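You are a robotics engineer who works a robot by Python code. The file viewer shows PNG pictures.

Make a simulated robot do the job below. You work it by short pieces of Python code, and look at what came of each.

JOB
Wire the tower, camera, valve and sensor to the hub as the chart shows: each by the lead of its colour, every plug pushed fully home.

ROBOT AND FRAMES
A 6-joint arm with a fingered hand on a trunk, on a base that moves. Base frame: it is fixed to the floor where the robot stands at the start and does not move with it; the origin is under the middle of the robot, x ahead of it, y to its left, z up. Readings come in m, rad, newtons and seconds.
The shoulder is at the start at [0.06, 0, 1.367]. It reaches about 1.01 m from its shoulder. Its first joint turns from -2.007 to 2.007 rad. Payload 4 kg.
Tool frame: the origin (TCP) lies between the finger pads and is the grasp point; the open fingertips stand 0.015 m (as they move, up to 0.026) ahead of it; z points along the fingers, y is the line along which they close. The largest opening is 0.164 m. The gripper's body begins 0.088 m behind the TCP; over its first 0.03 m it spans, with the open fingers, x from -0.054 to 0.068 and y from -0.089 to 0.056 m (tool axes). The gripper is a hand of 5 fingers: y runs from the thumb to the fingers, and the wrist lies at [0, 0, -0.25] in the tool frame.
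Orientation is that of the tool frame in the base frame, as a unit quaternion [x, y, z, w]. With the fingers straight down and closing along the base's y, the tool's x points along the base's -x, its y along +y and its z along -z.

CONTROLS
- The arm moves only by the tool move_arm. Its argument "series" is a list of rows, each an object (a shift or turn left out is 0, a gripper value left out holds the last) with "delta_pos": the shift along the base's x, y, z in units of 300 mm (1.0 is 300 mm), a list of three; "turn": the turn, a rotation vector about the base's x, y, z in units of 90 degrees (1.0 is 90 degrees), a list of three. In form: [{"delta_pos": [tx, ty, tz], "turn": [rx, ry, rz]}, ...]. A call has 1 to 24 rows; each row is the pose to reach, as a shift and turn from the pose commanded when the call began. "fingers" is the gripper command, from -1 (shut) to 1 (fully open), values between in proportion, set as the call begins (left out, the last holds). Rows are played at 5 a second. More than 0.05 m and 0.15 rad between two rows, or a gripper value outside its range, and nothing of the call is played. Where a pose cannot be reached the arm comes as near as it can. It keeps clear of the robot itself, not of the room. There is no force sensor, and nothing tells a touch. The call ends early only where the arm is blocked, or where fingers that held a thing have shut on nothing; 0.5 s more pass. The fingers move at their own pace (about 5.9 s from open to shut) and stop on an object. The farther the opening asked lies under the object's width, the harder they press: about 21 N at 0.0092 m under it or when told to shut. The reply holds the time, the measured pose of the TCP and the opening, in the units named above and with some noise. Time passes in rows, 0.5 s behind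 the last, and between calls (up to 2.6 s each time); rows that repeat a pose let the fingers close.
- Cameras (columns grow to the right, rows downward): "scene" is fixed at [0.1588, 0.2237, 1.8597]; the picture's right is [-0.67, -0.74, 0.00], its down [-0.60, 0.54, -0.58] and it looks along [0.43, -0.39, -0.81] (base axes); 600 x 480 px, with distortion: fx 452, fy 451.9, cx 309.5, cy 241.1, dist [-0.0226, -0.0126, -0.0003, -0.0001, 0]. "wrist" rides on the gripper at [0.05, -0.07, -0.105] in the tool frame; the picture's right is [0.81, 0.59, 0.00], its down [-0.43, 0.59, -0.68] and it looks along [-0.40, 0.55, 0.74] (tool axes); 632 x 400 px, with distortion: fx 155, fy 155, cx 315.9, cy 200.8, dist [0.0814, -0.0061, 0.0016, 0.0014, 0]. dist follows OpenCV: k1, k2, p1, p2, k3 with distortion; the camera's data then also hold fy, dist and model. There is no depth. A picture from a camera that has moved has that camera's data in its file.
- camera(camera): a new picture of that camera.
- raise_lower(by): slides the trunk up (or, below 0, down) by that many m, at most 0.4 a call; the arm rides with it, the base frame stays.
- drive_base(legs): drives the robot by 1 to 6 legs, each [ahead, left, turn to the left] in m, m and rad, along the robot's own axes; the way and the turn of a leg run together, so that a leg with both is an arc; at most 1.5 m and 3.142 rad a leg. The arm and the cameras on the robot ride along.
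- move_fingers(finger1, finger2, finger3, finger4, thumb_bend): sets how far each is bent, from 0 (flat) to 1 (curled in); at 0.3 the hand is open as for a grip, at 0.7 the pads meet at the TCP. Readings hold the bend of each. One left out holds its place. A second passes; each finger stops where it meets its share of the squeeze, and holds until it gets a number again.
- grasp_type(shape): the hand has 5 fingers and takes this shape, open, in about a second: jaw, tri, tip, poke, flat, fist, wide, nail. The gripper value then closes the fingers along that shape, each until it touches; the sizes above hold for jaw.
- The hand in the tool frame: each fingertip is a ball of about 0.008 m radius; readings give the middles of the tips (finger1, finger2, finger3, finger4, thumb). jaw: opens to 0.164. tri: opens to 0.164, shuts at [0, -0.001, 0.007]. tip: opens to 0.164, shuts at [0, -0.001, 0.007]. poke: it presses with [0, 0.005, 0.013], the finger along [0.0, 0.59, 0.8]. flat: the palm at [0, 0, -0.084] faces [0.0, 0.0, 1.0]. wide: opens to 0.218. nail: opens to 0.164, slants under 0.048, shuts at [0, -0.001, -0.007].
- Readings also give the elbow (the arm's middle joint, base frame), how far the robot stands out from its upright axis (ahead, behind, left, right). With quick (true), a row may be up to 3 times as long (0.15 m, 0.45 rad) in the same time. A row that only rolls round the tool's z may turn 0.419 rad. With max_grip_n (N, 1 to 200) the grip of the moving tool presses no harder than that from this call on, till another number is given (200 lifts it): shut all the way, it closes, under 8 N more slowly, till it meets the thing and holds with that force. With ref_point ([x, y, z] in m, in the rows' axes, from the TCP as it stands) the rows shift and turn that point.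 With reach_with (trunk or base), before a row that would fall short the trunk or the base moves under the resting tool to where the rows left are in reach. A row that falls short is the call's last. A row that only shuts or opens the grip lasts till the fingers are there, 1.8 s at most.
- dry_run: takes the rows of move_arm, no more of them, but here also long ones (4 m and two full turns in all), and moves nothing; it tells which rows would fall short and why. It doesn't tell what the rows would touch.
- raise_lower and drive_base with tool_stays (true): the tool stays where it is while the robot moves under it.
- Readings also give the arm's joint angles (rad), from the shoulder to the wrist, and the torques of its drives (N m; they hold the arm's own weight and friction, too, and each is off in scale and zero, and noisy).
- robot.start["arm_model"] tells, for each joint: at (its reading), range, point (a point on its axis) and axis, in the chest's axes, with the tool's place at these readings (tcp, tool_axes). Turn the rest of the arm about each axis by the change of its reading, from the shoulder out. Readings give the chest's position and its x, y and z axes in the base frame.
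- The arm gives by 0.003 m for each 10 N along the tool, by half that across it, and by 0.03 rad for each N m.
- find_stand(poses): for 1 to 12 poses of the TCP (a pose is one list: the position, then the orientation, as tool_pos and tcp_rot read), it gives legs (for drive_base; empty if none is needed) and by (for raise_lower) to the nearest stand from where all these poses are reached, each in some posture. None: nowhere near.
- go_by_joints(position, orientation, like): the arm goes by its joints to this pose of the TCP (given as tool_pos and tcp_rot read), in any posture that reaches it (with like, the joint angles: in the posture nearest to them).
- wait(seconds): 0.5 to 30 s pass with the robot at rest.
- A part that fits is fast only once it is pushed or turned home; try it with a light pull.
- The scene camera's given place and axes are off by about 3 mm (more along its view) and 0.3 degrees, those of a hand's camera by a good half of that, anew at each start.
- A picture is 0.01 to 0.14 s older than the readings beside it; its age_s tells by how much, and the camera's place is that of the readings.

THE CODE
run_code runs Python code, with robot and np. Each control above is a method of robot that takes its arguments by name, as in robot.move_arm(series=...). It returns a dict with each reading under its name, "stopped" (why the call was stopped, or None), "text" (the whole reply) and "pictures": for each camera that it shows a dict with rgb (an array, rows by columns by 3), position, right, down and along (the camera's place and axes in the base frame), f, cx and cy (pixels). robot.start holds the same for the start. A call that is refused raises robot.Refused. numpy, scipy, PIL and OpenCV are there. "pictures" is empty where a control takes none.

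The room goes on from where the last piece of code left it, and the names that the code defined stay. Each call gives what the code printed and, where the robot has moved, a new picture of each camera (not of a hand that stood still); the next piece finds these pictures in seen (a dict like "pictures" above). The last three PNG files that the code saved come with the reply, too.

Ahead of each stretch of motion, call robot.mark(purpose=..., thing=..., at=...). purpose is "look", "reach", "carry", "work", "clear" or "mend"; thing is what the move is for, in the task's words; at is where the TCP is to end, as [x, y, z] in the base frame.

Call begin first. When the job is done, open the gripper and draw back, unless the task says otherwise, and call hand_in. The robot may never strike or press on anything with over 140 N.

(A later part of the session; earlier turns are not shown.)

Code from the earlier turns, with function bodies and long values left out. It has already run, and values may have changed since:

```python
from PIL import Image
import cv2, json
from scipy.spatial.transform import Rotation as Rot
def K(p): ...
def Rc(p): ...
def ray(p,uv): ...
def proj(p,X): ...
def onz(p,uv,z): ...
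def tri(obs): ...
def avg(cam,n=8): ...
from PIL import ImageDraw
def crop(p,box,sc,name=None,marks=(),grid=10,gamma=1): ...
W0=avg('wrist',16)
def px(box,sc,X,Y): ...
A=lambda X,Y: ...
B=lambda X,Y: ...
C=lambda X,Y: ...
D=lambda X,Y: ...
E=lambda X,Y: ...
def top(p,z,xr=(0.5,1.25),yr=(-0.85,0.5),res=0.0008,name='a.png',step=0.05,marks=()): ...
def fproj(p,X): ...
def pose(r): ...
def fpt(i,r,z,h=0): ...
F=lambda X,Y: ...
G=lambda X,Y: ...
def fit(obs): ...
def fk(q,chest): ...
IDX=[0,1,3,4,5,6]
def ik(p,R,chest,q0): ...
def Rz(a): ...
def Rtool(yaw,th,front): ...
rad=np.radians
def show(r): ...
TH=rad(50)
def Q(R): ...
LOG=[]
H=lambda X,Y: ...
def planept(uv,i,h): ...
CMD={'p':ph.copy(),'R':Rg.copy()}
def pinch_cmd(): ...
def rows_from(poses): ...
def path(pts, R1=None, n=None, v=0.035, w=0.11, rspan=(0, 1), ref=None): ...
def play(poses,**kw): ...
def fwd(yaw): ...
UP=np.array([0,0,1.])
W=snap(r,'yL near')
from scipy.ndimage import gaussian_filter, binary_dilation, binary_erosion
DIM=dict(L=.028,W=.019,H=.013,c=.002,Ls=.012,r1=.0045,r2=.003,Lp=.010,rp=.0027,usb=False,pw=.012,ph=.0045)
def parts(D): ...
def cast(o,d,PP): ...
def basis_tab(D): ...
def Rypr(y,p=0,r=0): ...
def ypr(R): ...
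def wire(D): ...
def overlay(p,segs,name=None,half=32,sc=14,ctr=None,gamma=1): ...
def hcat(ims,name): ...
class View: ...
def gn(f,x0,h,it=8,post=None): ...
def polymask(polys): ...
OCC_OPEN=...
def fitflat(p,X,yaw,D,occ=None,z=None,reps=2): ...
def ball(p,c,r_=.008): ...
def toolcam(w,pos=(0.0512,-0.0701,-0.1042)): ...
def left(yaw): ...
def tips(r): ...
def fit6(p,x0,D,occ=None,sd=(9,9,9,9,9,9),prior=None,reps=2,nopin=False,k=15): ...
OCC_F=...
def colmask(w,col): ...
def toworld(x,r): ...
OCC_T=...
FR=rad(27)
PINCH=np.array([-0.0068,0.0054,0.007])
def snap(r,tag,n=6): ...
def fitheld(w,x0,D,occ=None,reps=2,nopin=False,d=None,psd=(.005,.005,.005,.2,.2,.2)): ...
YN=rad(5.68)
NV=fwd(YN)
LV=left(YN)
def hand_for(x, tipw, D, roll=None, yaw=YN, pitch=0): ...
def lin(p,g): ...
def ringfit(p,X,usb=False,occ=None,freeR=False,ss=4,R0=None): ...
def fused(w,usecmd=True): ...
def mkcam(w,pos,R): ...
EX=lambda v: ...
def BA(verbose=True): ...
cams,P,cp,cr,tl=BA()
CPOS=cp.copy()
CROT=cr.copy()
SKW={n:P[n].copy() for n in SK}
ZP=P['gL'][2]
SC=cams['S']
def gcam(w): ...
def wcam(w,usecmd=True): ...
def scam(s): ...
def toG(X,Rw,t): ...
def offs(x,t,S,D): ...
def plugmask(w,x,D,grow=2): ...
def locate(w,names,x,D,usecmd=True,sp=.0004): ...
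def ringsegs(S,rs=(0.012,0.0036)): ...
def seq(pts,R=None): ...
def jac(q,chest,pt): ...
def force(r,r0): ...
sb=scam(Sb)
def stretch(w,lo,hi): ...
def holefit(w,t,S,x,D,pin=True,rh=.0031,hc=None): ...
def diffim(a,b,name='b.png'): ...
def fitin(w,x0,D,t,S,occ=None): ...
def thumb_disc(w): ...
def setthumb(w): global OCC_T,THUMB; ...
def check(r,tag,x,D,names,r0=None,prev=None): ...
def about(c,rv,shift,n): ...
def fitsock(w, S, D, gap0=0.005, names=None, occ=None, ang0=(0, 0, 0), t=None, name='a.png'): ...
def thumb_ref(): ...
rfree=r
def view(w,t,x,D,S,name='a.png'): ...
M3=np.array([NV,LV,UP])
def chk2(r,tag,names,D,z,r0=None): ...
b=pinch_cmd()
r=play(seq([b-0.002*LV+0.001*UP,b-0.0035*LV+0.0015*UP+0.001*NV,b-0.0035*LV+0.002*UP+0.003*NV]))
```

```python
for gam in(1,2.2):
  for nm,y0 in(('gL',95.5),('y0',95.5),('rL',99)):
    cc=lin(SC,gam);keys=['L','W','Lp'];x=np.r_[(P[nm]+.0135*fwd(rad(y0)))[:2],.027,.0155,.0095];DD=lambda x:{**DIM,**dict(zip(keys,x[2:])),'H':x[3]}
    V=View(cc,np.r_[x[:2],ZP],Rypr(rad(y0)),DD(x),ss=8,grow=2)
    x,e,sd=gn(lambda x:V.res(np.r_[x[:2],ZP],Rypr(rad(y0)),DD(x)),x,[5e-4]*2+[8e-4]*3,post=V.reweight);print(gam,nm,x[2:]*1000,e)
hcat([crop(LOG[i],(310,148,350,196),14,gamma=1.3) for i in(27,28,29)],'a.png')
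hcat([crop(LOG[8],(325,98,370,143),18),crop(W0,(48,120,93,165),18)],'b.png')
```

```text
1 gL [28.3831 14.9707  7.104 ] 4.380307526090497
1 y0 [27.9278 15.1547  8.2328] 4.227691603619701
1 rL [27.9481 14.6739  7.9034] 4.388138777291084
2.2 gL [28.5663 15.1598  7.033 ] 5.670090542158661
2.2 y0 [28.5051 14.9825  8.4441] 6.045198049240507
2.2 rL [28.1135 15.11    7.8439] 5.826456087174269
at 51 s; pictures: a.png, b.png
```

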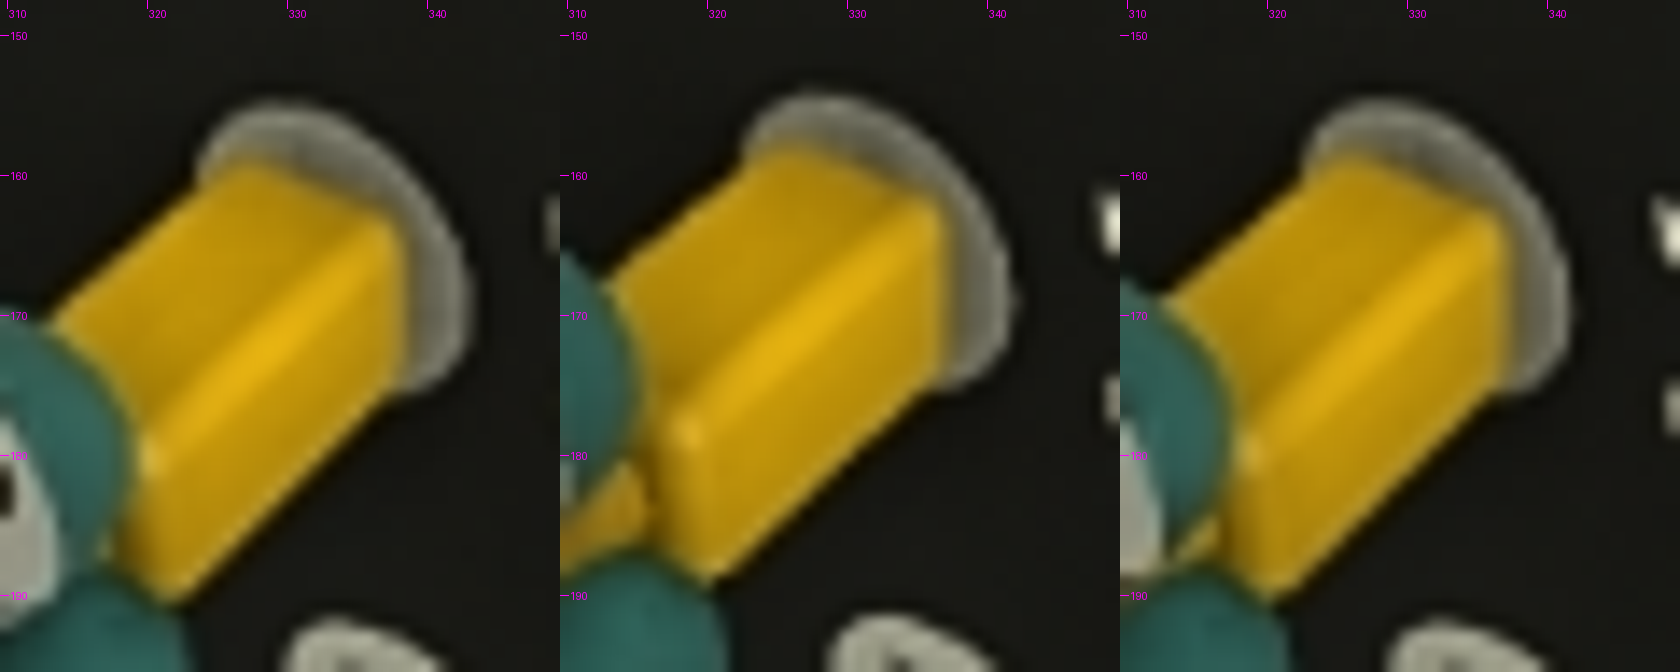

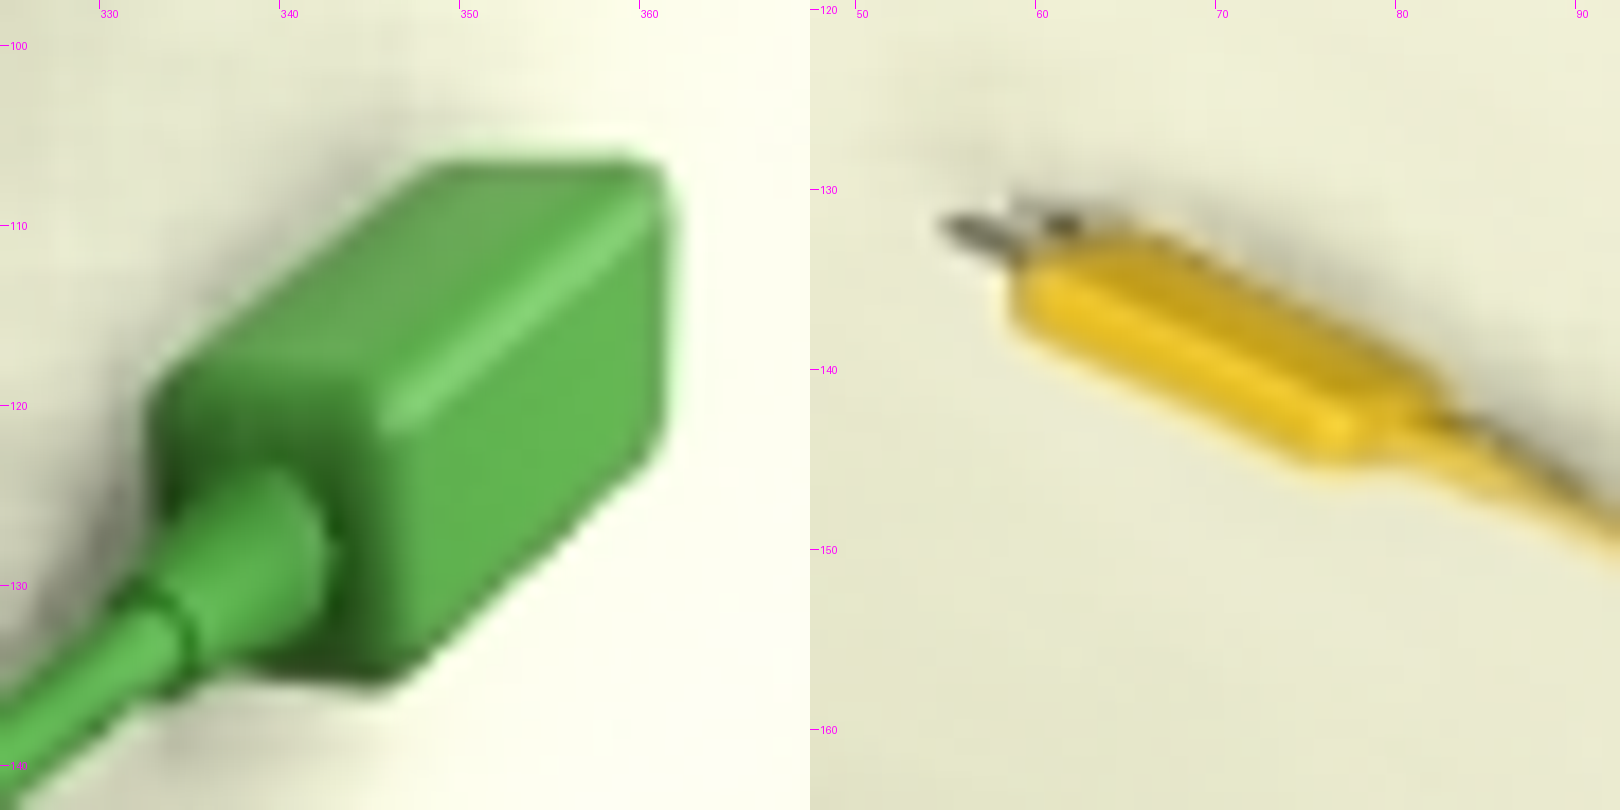

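```python
b=pinch_cmd()
r=play(seq([b+k*(-0.0155*NV+0.001*LV-0.002*UP) for k in(.35,.7,1)]))
z,t=chk2(r,'A pull',['A','B'],DIM,np.r_[.0015,0,0,0.1],rfree)
```

```text
t 52.1 stopped None err mm [ 0.2 -0.8  0.8] rot err [ 0.0006  0.0009 -0.0034] tq [-0.68, -24.32, -0.07, -4.12, -0.16, -1.13, 0.06]
f3 [-0.1  0.2  2.3] thumb [-1.2 23.3 -4.2] f4 [-25.7  11.   53.8] [0.15, 0.08, 0.7, 1.0, 0.69] None
force by hand N (in,left,up) [-0.5  1.5  1.1] res [-0.5 -1.2 -0.5  0.5  0.5 -0.1]
A pull 30
thumb shift px [ -8.875 -12.125] -> [-1.  25.7 -6.2]
locate [-0.46 -0.71  0.24 -0.17 -0.04 -0.08] [-0.2  0.2  0.3  0.2] [np.float64(4.9), np.float64(8.1)]
SOCK gap 1.94 ypr [-3.4  2.5  4.1] rms 5.6
 in G [36.2 11.8 -2.4] [0.7 2.5 4.2]
thumb rel [-38.   16.7  -3.9]
at 52 s; pictures: scene, wrist, a.png
```

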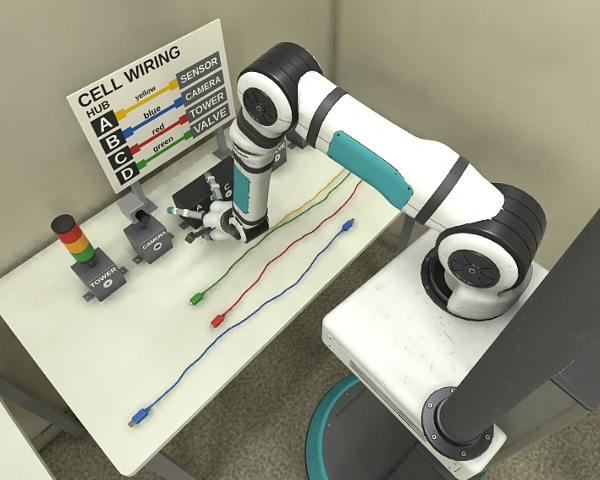

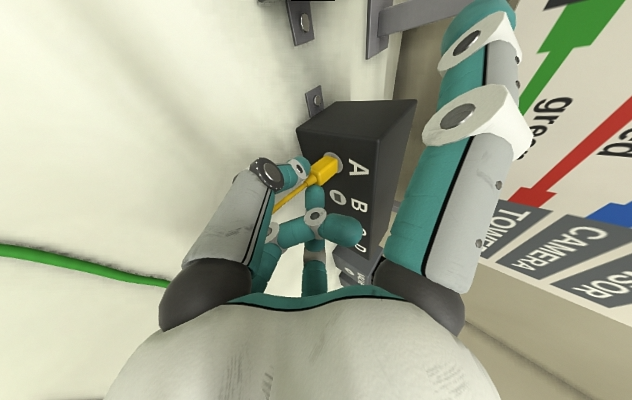

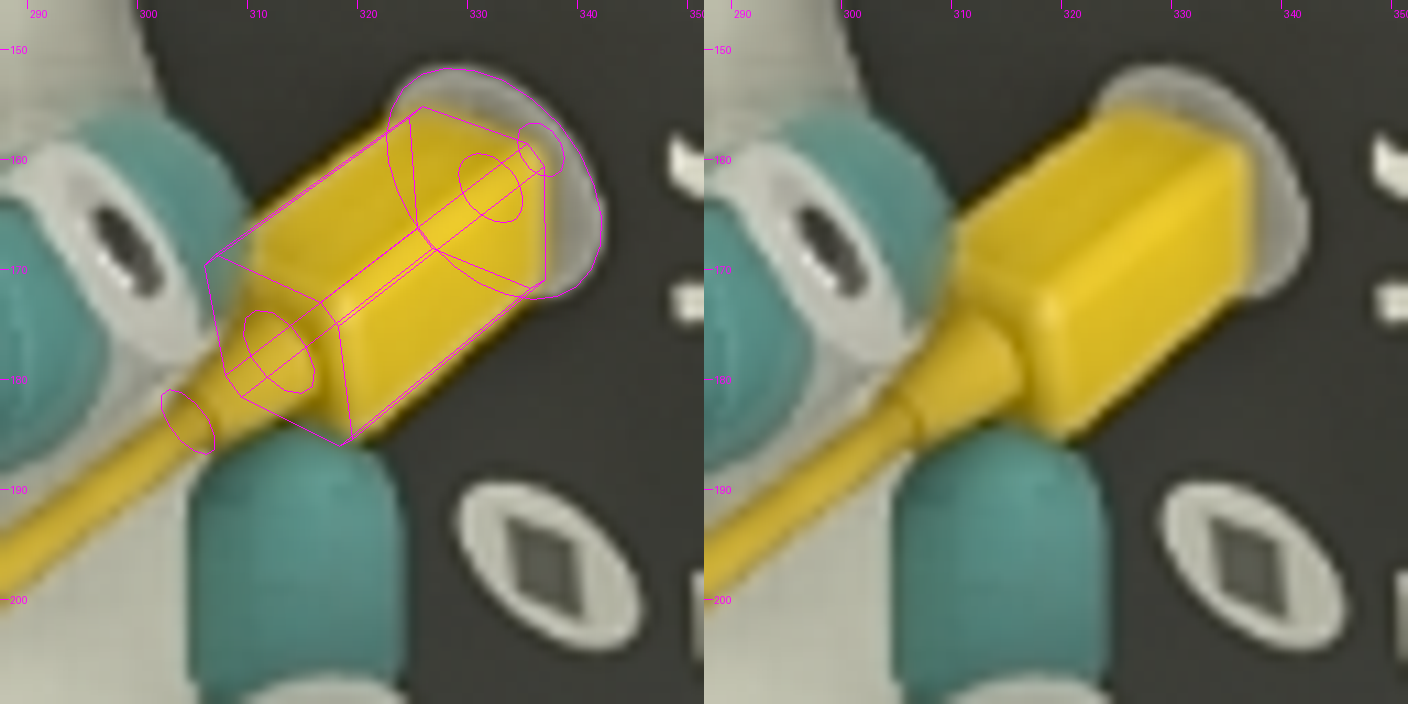

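```python
def cast2(o,d,D):
    # returns basis per ray: bg, body (normal polynomial), cone, pin
    hb=np.array([D['L']/2,D['W']/2,D['H']/2],np.float32);cen=np.array([-D['L']/2,0,0],np.float32);r_=np.float32(D['rr']);oo=o-cen
    inv=1/np.where(np.abs(d)<1e-9,1e-9,d);ta=(-hb-oo)*inv;tb=(hb-oo)*inv;t0=np.minimum(ta,tb).max(1);t1=np.maximum(ta,tb).min(1)
    idx=np.nonzero(t0<t1)[0];tt=t0[idx].copy();dd=d[idx]
    for k in range(7):
        p=oo+dd*tt[:,None];q=np.maximum(np.abs(p)-(hb-r_),0)*np.sign(p);n=np.linalg.norm(q,axis=1)+1e-9;sl=-(q*dd).sum(1)/n
        tt+=np.where(sl>.02,(n-r_)/np.maximum(sl,.02),0)
    p=oo+dd*tt[:,None];q=np.maximum(np.abs(p)-(hb-r_),0)*np.sign(p);n=np.linalg.norm(q,axis=1)+1e-9;hit=n-r_<5e-6
    idx=idx[hit];N=q[hit]/n[hit,None];px_=p[hit,0]/hb[0];best=np.full(len(d),np.inf,np.float32);best[idx]=tt[hit]
    Bm=np.zeros((len(d),24),np.float32);Bm[:,0]=1;Bm[idx,0]=0;a,b,c=N.T
    Bm[idx,1:14]=np.stack([a*0+1,a,b,c,a*a,b*b,a*b,b*c,a*c,4*(b*c)**2,4*(a*c)**2,px_*b*.5,px_*c*.5],1)
    for j,(Nn,dn) in enumerate(parts(D)[1:]):
        cc=np.array([-D['L']-D['Ls']/2 if j==0 else D['Lp']/2,0,0],np.float32)-o;cand=np.nonzero(cc@cc-(d@cc)**2<.0125**2)[0]
        den=d[cand]@Nn.T;den[np.abs(den)<1e-9]=1e-9;t=(dn-Nn@o)/den;tin=np.where(den<0,t,-np.inf);k=tin.argmax(1);t0=tin.max(1);t1=np.where(den>0,t,np.inf).min(1)
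        h=(t0<t1)&(t0<best[cand]);ii=cand[h];k=k[h];best[ii]=t0[h];Bm[ii]=0;n=Nn[k]
        if j==0: Bm[ii,1]=1;Bm[ii,14]=1;Bm[ii,15:18]=n
        elif D['usb']: Bm[ii,18+k]=1
        else: ph=np.arctan2(n[:,2],n[:,1]);Bm[ii,18:23]=np.stack([ph*0+1,n[:,1],n[:,2],np.cos(3*ph),np.sin(3*ph)],1)
    return Bm
def res2(s,X,R,D):
    Bm=cast2((R.T@(s.p['position']-X)).astype(np.float32),s.d@R.astype(np.float32),D).reshape(s.h,s.ss,s.w,s.ss,-1).mean((1,3));out=[]
    for sg,ch in((s.sig,[0]),(1.0,[1,2])):
        b=gaussian_filter(Bm,(sg,sg,0))
        if ch==[0]: b=b+SHARP*(b-gaussian_filter(b,(1,1,0)))
        b=b[s.m].astype(float);A_=np.c_[b[:,:1]*s.bg,b[:,1:]]*s.wt[:,None];y=s.img[s.m][:,ch]*s.wt[:,None]
        lam=np.r_[np.full(s.bg.shape[1]+1,1e-4),np.full(16,.1),1e-3,np.full(5,1e-3 if D['usb'] else .1)]
        co=np.linalg.solve(A_.T@A_+np.diag(lam),A_.T@y);out.append(A_@co-y)
    s.last=np.concatenate(out,1);return s.last.ravel()
View.res=res2
D2={**DIM,'L':.0287,'W':.0152,'H':.0152,'rr':.0025,'Lp':.0088,'Ls':.0105}
keys=['L','W','rr','Lp','r1','r2','Ls']
items=[(cams[i],P['gL'],95.5,None) for i in(1,2,8,10)]+[(cams[1],P['y0'],95.5,OCC_OPEN),(cams[2],P['y0'],95.5,OCC_F),(cams[0],P['rL'],99.3,None),(SC,P['gL'],95.5,None),(SC,P['y0'],95.5,None),(SC,P['rL'],99.3,None)]
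DD=lambda x:{**D2,**dict(zip(keys,x)),'H':x[1]}
for SHARP,gam in((0.6,1),(0.6,1.5),(1.1,1)):
    x=np.array([D2[k] for k in keys]);cs=[it[1].copy() for it in items]
    for rep in range(2):
        Vs=[View(lin(c,gam),C_+x[0]/2*fwd(rad(y)),Rypr(rad(y)),DD(x),o,ss=6 if c is SC else 3,grow=2) for (c,_,y,o),C_ in zip(items,cs)]
        for j,(V,it) in enumerate(zip(Vs,items)):
            u,e,sd=gn(lambda u:V.res(cs[j]+np.r_[u,0]+x[0]/2*fwd(rad(it[2])),Rypr(rad(it[2])),DD(x)),[0,0],[3e-4]*2,it=4);cs[j]+=np.r_[u,0]
        x,e,sd=gn(lambda x:np.concatenate([V.res(C_+x[0]/2*fwd(rad(it[2])),Rypr(rad(it[2])),DD(x)) for V,C_,it in zip(Vs,cs,items)]),x,[4e-4]*7,it=4)
    print(SHARP,gam,dict(zip(keys,(x*1000).round(2).tolist())),e)
```

```text
0.6 1 {'L': 30.02, 'W': 15.75, 'rr': 3.16, 'Lp': 7.84, 'r1': 4.39, 'r2': 4.0, 'Ls': 7.17} 4.480101465521648
0.6 1.5 {'L': 30.13, 'W': 15.75, 'rr': 3.19, 'Lp': 7.88, 'r1': 4.26, 'r2': 4.21, 'Ls': 7.75} 5.414599410651868
1.1 1 {'L': 30.22, 'W': 15.93, 'rr': 3.39, 'Lp': 7.82, 'r1': 4.48, 'r2': 3.86, 'Ls': 7.74} 4.600062491343703
at 52 s; pictures: none, as the robot has not moved
```

```python
SHARP=0.7
DIM.update(L=.030,W=.0158,H=.0158,rr=.0032,Lp=.008,r1=.0044,r2=.0031,Ls=.0098,c=.0019)
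def fitsock(w,S,D,gap0=.005,names=None,occ=None,ang0=(0,0,0),t=None,name='a.png'):
    def world(z): Rw=Rypr(YN+z[1],z[2],z[3]);return S-Rw[:,0]*z[0],Rw
    z=np.r_[gap0,ang0]
    if t is None: t=locate(w,names,toG(*world(z),fused(w)),D,False,.0006)
    c=mkcam(w,t[0]+t[1]@CPOS,t[1]@CROT)
    for rep in range(3):
        V=View(c,*world(z),D,OCC_T if occ is None else occ,nopin=True,ss=4,grow=2);addbg(V,c,S)
        z,e,sd=gn(lambda z:np.r_[V.res(*world(z),D),z[1:]*100],z,[2.5e-4,.01,.01,.02],post=V.reweight)
    print('SOCK gap',round(z[0]*1000,2),'ypr',np.degrees(z[1:]).round(1),'rms',round(e,1));x=toG(*world(z),t)
    if name: view(w,t,x,D,S,name)
    w['t']=t
    return z,t
ZTAB=ZP-0.008
def addbg(V,c,S):
    # background classes: socket ring, table
    x0,y0,x1,y1=V.box;ss=V.ss;U,Vv=np.meshgrid(x0-.5+(np.arange(V.w*ss)+.5)/ss,y0-.5+(np.arange(V.h*ss)+.5)/ss)
    d=ray(c,np.stack([U,Vv],-1).reshape(-1,2));Pp=c['position']+d*((S-c['position'])@NV/(d@NV))[:,None]
    cl=np.stack([np.min([np.linalg.norm(Pp-s_,axis=1) for s_ in SKW.values()],0)<.0121,Pp[:,2]<ZTAB],1).reshape(V.h,ss,V.w,ss,2).mean((1,3))
    V.bg=np.c_[V.bg,gaussian_filter(cl,(.4,.4,0))[V.m]]
for i in(23,24,27,28,29,30):
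    setthumb(LOG[i]);fitsock(LOG[i],SKW['A'],DIM,.004 if i<27 else .0005,t=LOG[i]['t'])
```

```text
thumb shift px [-2.125 -2.25 ] -> [-0.9 17.6 -0.9]
SOCK gap 4.57 ypr [-1.1 -3.1 -4.8] rms 4.2
thumb shift px [-2.125 -2.25 ] -> [-0.9 17.6 -0.9]
SOCK gap 5.35 ypr [-1.5 -4.3  2. ] rms 3.8
thumb shift px [-0.375  0.   ] -> [-0.6 15.5  0.2]
SOCK gap 1.29 ypr [-2.8 -3.7  6. ] rms 4.4
thumb shift px [-4.375 -5.5  ] -> [-1.  20.4 -2.7]
SOCK gap 0.51 ypr [-3.5 -1.7  4.6] rms 4.4
thumb shift px [-1.75 -2.  ] -> [-0.6 17.2 -0.9]
SOCK gap 0.91 ypr [-2.8 -3.8  5.9] rms 4.4
thumb shift px [ -8.875 -12.125] -> [-1.  25.7 -6.2]
SOCK gap 0.9 ypr [-6.2 -1.   3.1] rms 4.3
at 52 s; pictures: a.png
```

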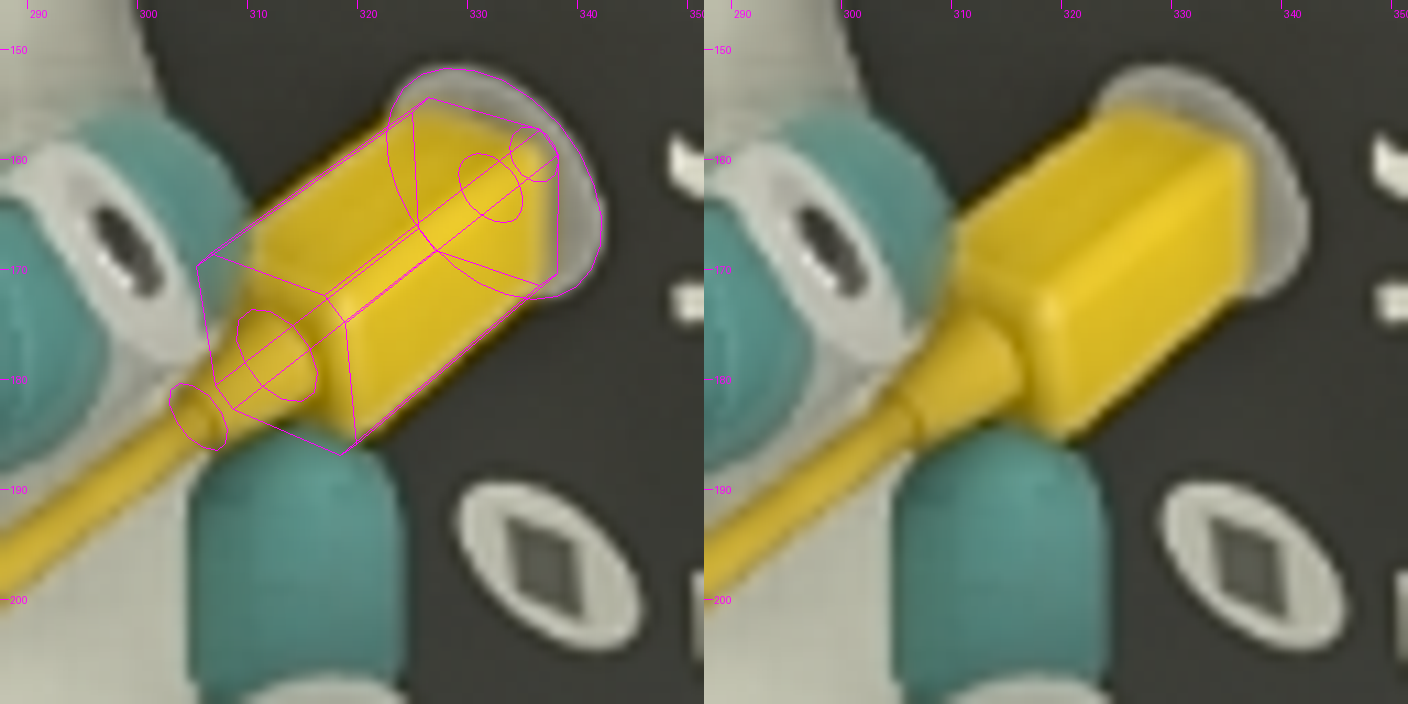

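```python
PLG={}
for nm,uv,y0 in(('yR',B(1205,537),-82),('gR',B(1189,678),-80),('rR',B(1268,738),-78),('gL',A(1251,1032),95.5),('rL',A(1418,1210),99)):
    X_,y_,e=fitflat(SC,onz(SC,uv,ZP)+.015*fwd(rad(y0)),rad(y0),DIM,None,ZP);PLG[nm]=(X_,y_);print(nm,X_,np.degrees(y_),e)
def hover_of(X,yw): return X-0.040*fwd(yw)+0.010*left(yw)+0.028*UP
def jointcheck(poses,r):
    q=np.array(r['joint angles']);ch=np.array(r['chest position']);o=[]
    for p,R in poses: q,e=ik(p,R,ch,q);o.append(np.r_[q[IDX],e])
    o=np.array(o);print('q min',o.min(0).round(2),'max',o.max(0).round(2),'step',np.abs(np.diff(o,axis=0)).max(0).round(2))
def steps(poses):
    P_=[(CMD['p'],CMD['R'])]+poses;print(len(poses),'rows; max step',max(np.linalg.norm(a[0]-b[0]) for a,b in zip(P_,P_[1:])).round(3),max(Rot.from_matrix(a[1]@b[1].T).magnitude() for a,b in zip(P_,P_[1:])))
X,yw=PLG['yR'];h=hover_of(X,yw);b=pinch_cmd()
ps=path([b-0.03*NV+0.035*UP,np.array([0.835,-0.33,0.965]),h-0.05*fwd(yw)+0.035*UP-0.01*NV,h],Rtool(yw,TH,FR),v=0.034,rspan=(.06,.8));steps(ps);jointcheck(ps,r)
print(robot.dry_run(series=rows_from(ps))['text'])
for p,R in ps[::2]+ps[-1:]: print((p+R@PINCH).round(3),'f1',(p+R@r['fingertips'][0]).round(3),'cam',(p+R@CPOS).round(3))
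c=mkcam(W,ps[-1][0]+ps[-1][1]@CPOS,ps[-1][1]@CROT);print(fproj(c,X),fproj(c,X-.03*fwd(yw)))
```

```text
yR [ 0.8675 -0.6925  0.8688] -84.97640889087157 2.2278114501105963
gR [ 0.8159 -0.6281  0.8688] -84.11328393601556 3.1725353654545962
rR [ 0.7727 -0.6268  0.8688] -81.42608901178129 2.816354616798661
gL [0.7461 0.0876 0.8688] 94.80333364394343 3.9198419301774665
rL [0.6608 0.084  0.8688] 98.93959201090924 4.266940481257257
19 rows; max step 0.05 0.13438849007778111
q min [-0.3   1.    0.85  0.27 -0.81  0.07  0.  ] max [ 0.41  1.55  1.99  1.82 -0.71  1.04  0.  ] step [0.07 0.07 0.15 0.15 0.04 0.11 0.  ]
every row is in reach
fingertips at the last pose, as now bent (base frame): [[0.961, -0.687, 0.966], [0.834, -0.711, 0.99], [0.877, -0.652, 0.9], [0.882, -0.625, 0.95], [0.898, -0.649, 0.891]]
[ 0.885 -0.089  0.925] f1 [ 0.926 -0.004  0.993] cam [0.809 0.001 1.011]
[ 0.863 -0.098  0.947] f1 [ 0.913 -0.017  1.015] cam [ 0.797 -0.     1.033]
[ 0.849 -0.148  0.957] f1 [ 0.915 -0.08   1.025] cam [ 0.805 -0.039  1.043]
[ 0.839 -0.239  0.963] f1 [ 0.919 -0.19   1.031] cam [ 0.823 -0.123  1.049]
[ 0.835 -0.334  0.965] f1 [ 0.926 -0.307  1.033] cam [ 0.85  -0.217  1.051]
[ 0.838 -0.418  0.962] f1 [ 0.933 -0.415  1.03 ] cam [ 0.884 -0.309  1.048]
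[ 0.845 -0.498  0.953] f1 [ 0.937 -0.52   1.021] cam [ 0.917 -0.405  1.039]
[ 0.854 -0.567  0.94 ] f1 [ 0.942 -0.603  1.008] cam [ 0.94  -0.486  1.026]
[ 0.863 -0.619  0.924] f1 [ 0.951 -0.655  0.992] cam [ 0.949 -0.538  1.01 ]
[ 0.874 -0.652  0.897] f1 [ 0.961 -0.688  0.965] cam [ 0.959 -0.571  0.983]
[ 0.874 -0.652  0.897] f1 [ 0.961 -0.688  0.965] cam [ 0.959 -0.571  0.983]
[317.1648 173.5265] [300.1541 187.1976]
at 52 s; pictures: scene, wrist
```

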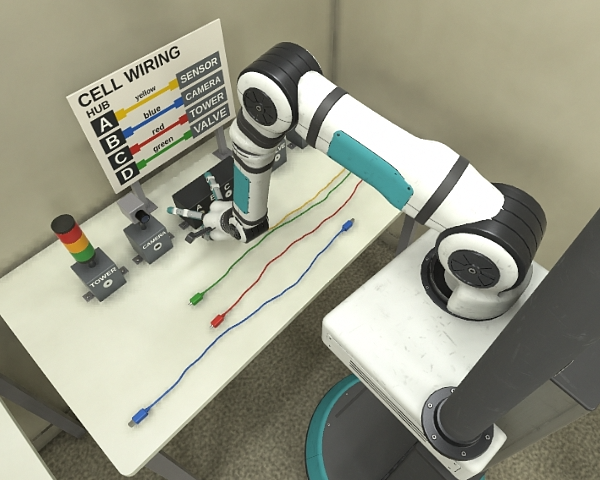

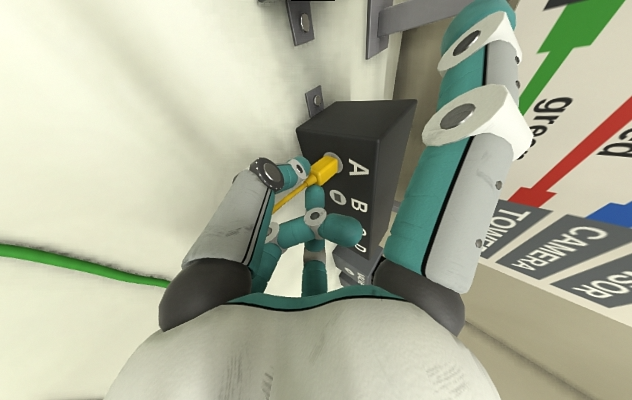

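```python
Sn=scam(avg('scene',6));ims=[]
for s_,tt in((Sn,t),(sb,tl[10])):
    cpw=tt[0]+tt[1]@CPOS;Rw=tt[1]@CROT
    bx=np.array([[a,b_,c_] for a in(-.02,.02) for b_ in(-.015,.015) for c_ in(0,-.025)]);E_=np.array([[bx[i],bx[j]] for i in range(8) for j in range(i) if (bx[i]!=bx[j]).sum()==1])
    ims.append(overlay(s_,cpw+E_@Rw.T,half=40,sc=11,gamma=.7))
hcat(ims,'a.png')
for nm,a,b_ in[('fork L top',B(634,256),C(772,1217)),('fork R top',B(731,190),C(514,1148))]: print(nm,tri([(SC,a),(cams['W0'],b_)]))
```

```text
fork L top (array([ 0.9933, -0.4858,  1.032 ]), [array([-0.  , -0.06]), array([ 0.05, -0.03])])
fork R top (array([ 1.003 , -0.5424,  1.0286]), [array([ 0.11, -0.43]), array([ 0.9 , -0.22])])
at 52 s; pictures: a.png
```

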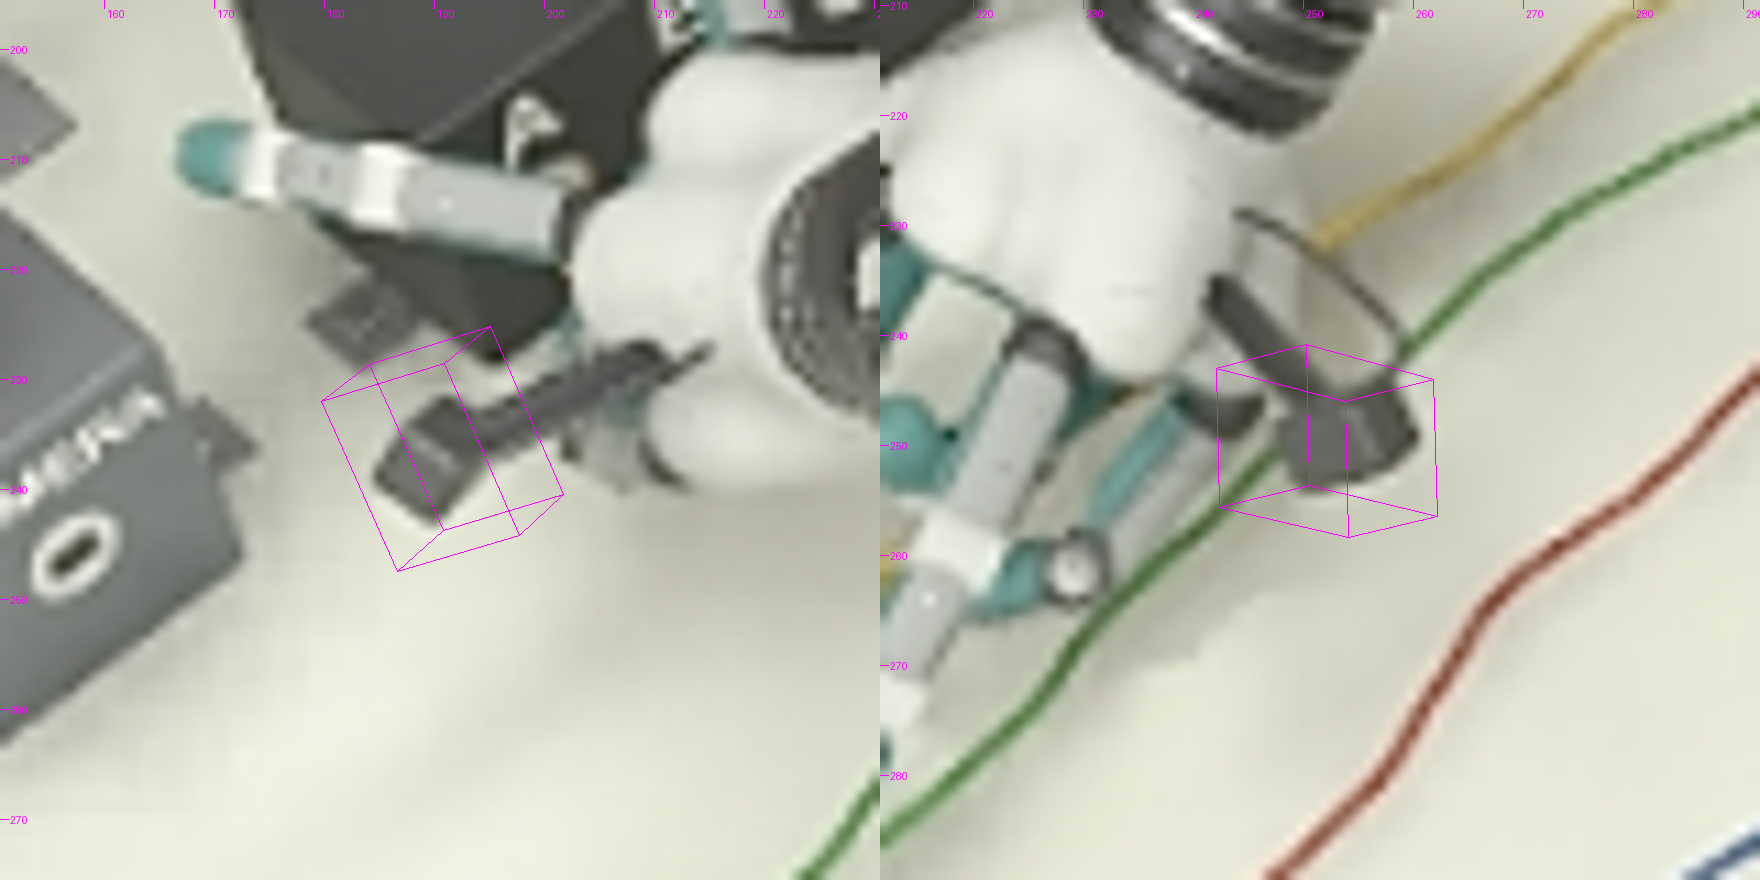

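```python
def hover_of(X,yw): return X-0.042*fwd(yw)+0.007*left(yw)+0.026*UP
h=hover_of(X,yw)
robot.mark(purpose='clear',thing='yellow plug in hub socket A',at=(CMD['p']-0.03*NV+0.035*UP).tolist())
r=robot.move_fingers(finger3=0.585,thumb_bend=0.695); tips(r)
w=snap(r,'A free');setthumb(w);z,t=fitsock(w,SKW['A'],DIM,.0005,['A','B'],name='b.png')
robot.mark(purpose='reach',thing='right plug of the yellow lead',at=(X-0.02*fwd(yw)-Rtool(yw,TH,FR)@PINCH).tolist())
ps=path([b-0.03*NV+0.035*UP,np.array([0.83,-0.33,0.965]),h-0.05*fwd(yw)+0.035*UP-0.012*NV,h],Rtool(yw,TH,FR),n=21,rspan=(.06,.8));steps(ps)
r=play(ps);tips(r)
def look(r,tag,X,yw,D,z=None):
    w=snap(r,tag);setthumb(w);c=wcam(w);X2,y2,e=fitflat(c,X,yw,D,OCC_T,ZP if z is None else z,reps=3);print(X2,np.degrees(y2),e,'moved',((X2-X)*1000).round(1))
    overlay(c,X2+wire(D)@Rypr(y2).T,'a.png',half=28,sc=13);return X2,y2
X,yw=look(r,'yR hover',X,yw,DIM)
```

```text
f3 [ -1.1 -15.8  -0.6] thumb [-0.7 19.2 -1.8] f4 [-25.7  11.   53.8] [0.15, 0.08, 0.62, 1.0, 0.69] None
A free 31
thumb shift px [-4.    -4.875] -> [-1.  19.9 -2.3]
locate [ 0.13 -0.64  0.42 -0.17 -0.09  0.17] [-0.3  0.5  0.5 -0.4] [np.float64(5.6), np.float64(8.8)]
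SOCK gap 1.71 ypr [ 1.9 -1.6  6. ] rms 4.1
21 rows; max step 0.045 0.12160181301683745
t 58.3 stopped None err mm [-0.7 -1.5 -0. ] rot err [0.002  0.0034 0.0022] tq [-1.14, -28.33, 0.16, -8.65, -0.53, -0.39, 0.09]
f3 [ -1.6 -23.3  -0.9] thumb [ 0.4 16.6 -0.6] f4 [-25.7  11.   53.8] [0.15, 0.08, 0.58, 1.0, 0.69] None
yR hover 32
thumb shift px [-2.375 -2.5  ] -> [-1.  17.9 -1. ]
[ 0.8701 -0.6929  0.8688] -85.50466935656954 3.056691389458058 moved [ 2.6 -0.4  0. ]
at 58 s; pictures: scene, wrist, b.png, a.png
```

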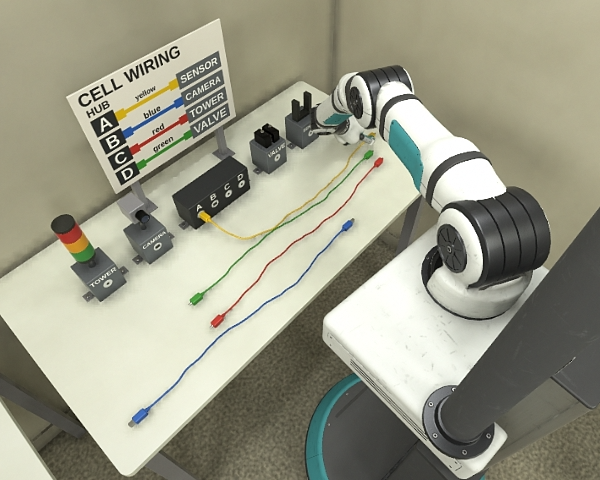

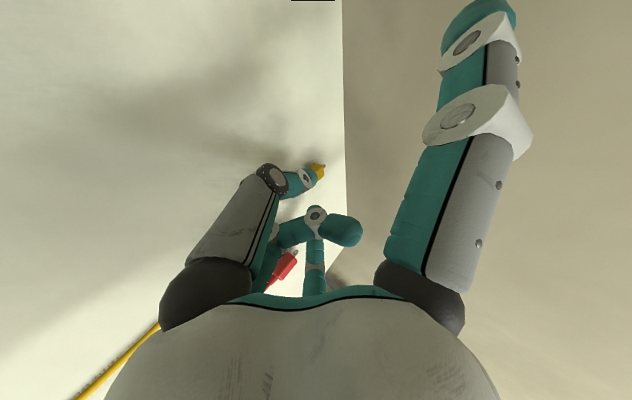

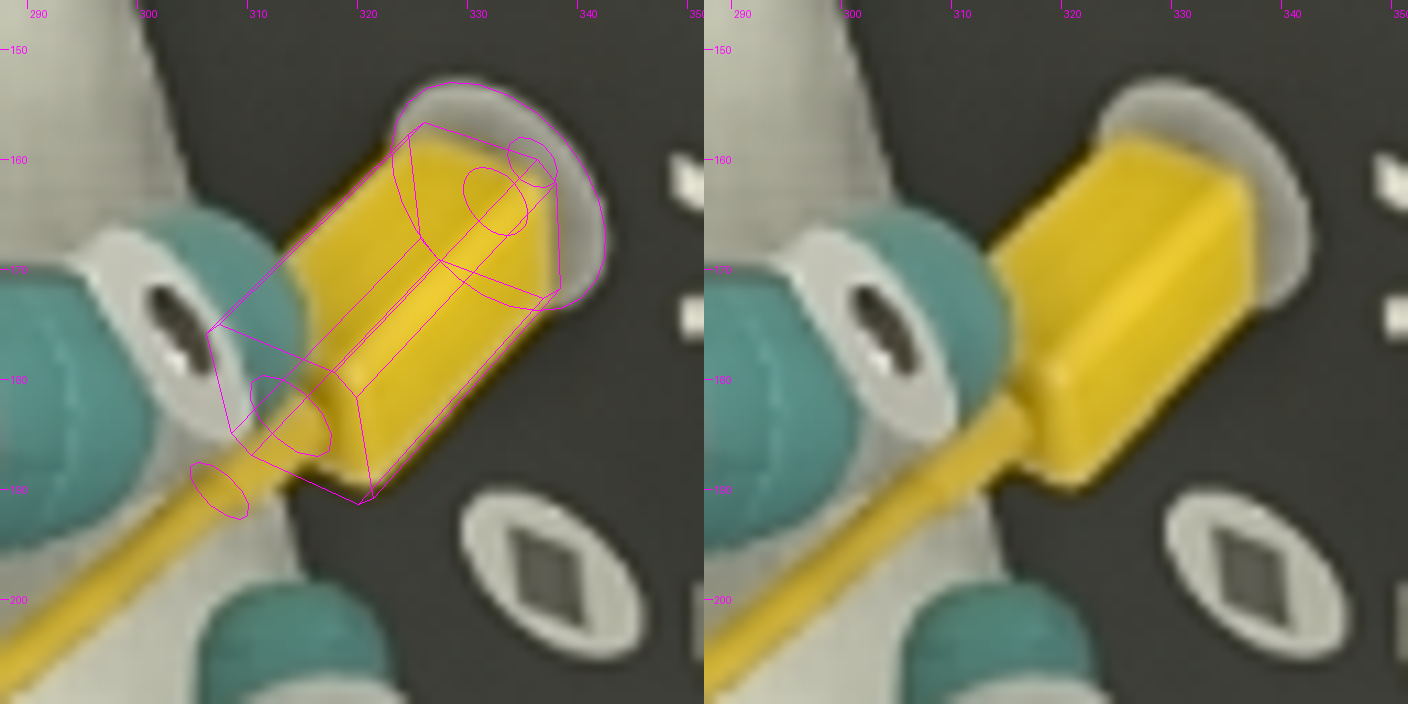

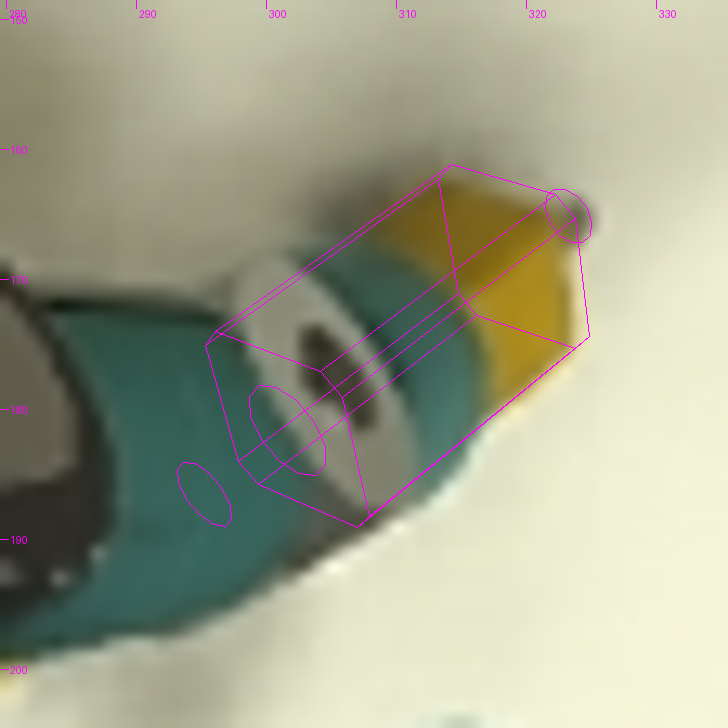

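```python
def gapfit(w,S,D,t=None,piv=.006,gap0=.001,verbose=True):
    t=w['t'] if t is None else t
    c=mkcam(w,t[0]+t[1]@CPOS,t[1]@CROT)
    def world(z): Rw=Rypr(YN+z[1],-z[1]*0.3,z[2]);return S+piv*NV-Rw[:,0]*(z[0]+piv),Rw
    z=np.r_[gap0,0,0,0]
    Dz=lambda z:{**D,'W':D['W']+2*z[3],'H':D['H']+2*z[3]}
    for rep in range(2):
        V=View(c,*world(z),D,OCC_T,nopin=True,ss=4,grow=2);addbg(V,c,S)
        z,e,sd=gn(lambda z:np.r_[V.res(*world(z),Dz(z)),z[1:3]*100],z,[2.5e-4,.01,.02,2e-4],post=V.reweight)
    print(w['tag'],'GAP',round(z[0]*1000,2),'yaw,roll',np.degrees(z[1:3]).round(1),'bloom',round(z[3]*1000,2),'rms',round(e,1));return z
ims=[]
for i in(24,27,28,29,30,31):
    setthumb(LOG[i]);gapfit(LOG[i],SKW['A'],DIM,gap0=.004 if i==24 else .001)
    tt=LOG[i]['t'];u=fproj(mkcam(LOG[i],tt[0]+tt[1]@CPOS,tt[1]@CROT),SKW['A'])
    a=cv2.warpAffine(LOG[i]['rgb'].astype(np.float32),np.array([[1/14,0,u[0]-24],[0,1/14,u[1]-14]]),(560,600),flags=cv2.INTER_CUBIC|cv2.WARP_INVERSE_MAP);im=Image.fromarray(np.clip(a*1.15,0,255).astype(np.uint8));dr=ImageDraw.Draw(im)
    for k in range(0,600,70): dr.line([0,k,560,k],fill=(255,0,255));dr.line([k,0,k,600],fill=(255,0,255))
    ims.append(im)
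hcat(ims[:3],'a.png');hcat(ims[3:],'b.png');setthumb(LOG[32])
Sn=scam(avg('scene',12));overlay(Sn,np.r_[SKW['A']+wire(DIM)@Rypr(YN).T,ringsegs(SKW['A'])],'c.png',half=14,sc=30)
```

```text
thumb shift px [-2.125 -2.25 ] -> [-0.9 17.6 -0.9]
A behind GAP 3.73 yaw,roll [1.9 1.6] bloom 0.24 rms 3.6
thumb shift px [-0.375  0.   ] -> [-0.6 15.5  0.2]
A shoulder1 GAP 0.29 yaw,roll [0.5 6.7] bloom 0.25 rms 4.0
thumb shift px [-4.375 -5.5  ] -> [-1.  20.4 -2.7]
A shoulder2 GAP -0.26 yaw,roll [-1.2  4.4] bloom 0.2 rms 4.2
thumb shift px [-1.75 -2.  ] -> [-0.6 17.2 -0.9]
A shoulder3 GAP 0.08 yaw,roll [0.6 6.7] bloom 0.21 rms 4.2
thumb shift px [ -8.875 -12.125] -> [-1.  25.7 -6.2]
A pull GAP -0.15 yaw,roll [-3.3  3.5] bloom 0.22 rms 4.3
thumb shift px [-4.    -4.875] -> [-1.  19.9 -2.3]
A free GAP 1.36 yaw,roll [1.9 7.1] bloom 0.19 rms 3.6
thumb shift px [-2.375 -2.5  ] -> [-1.  17.9 -1. ]
at 58 s; pictures: a.png, b.png, c.png
```

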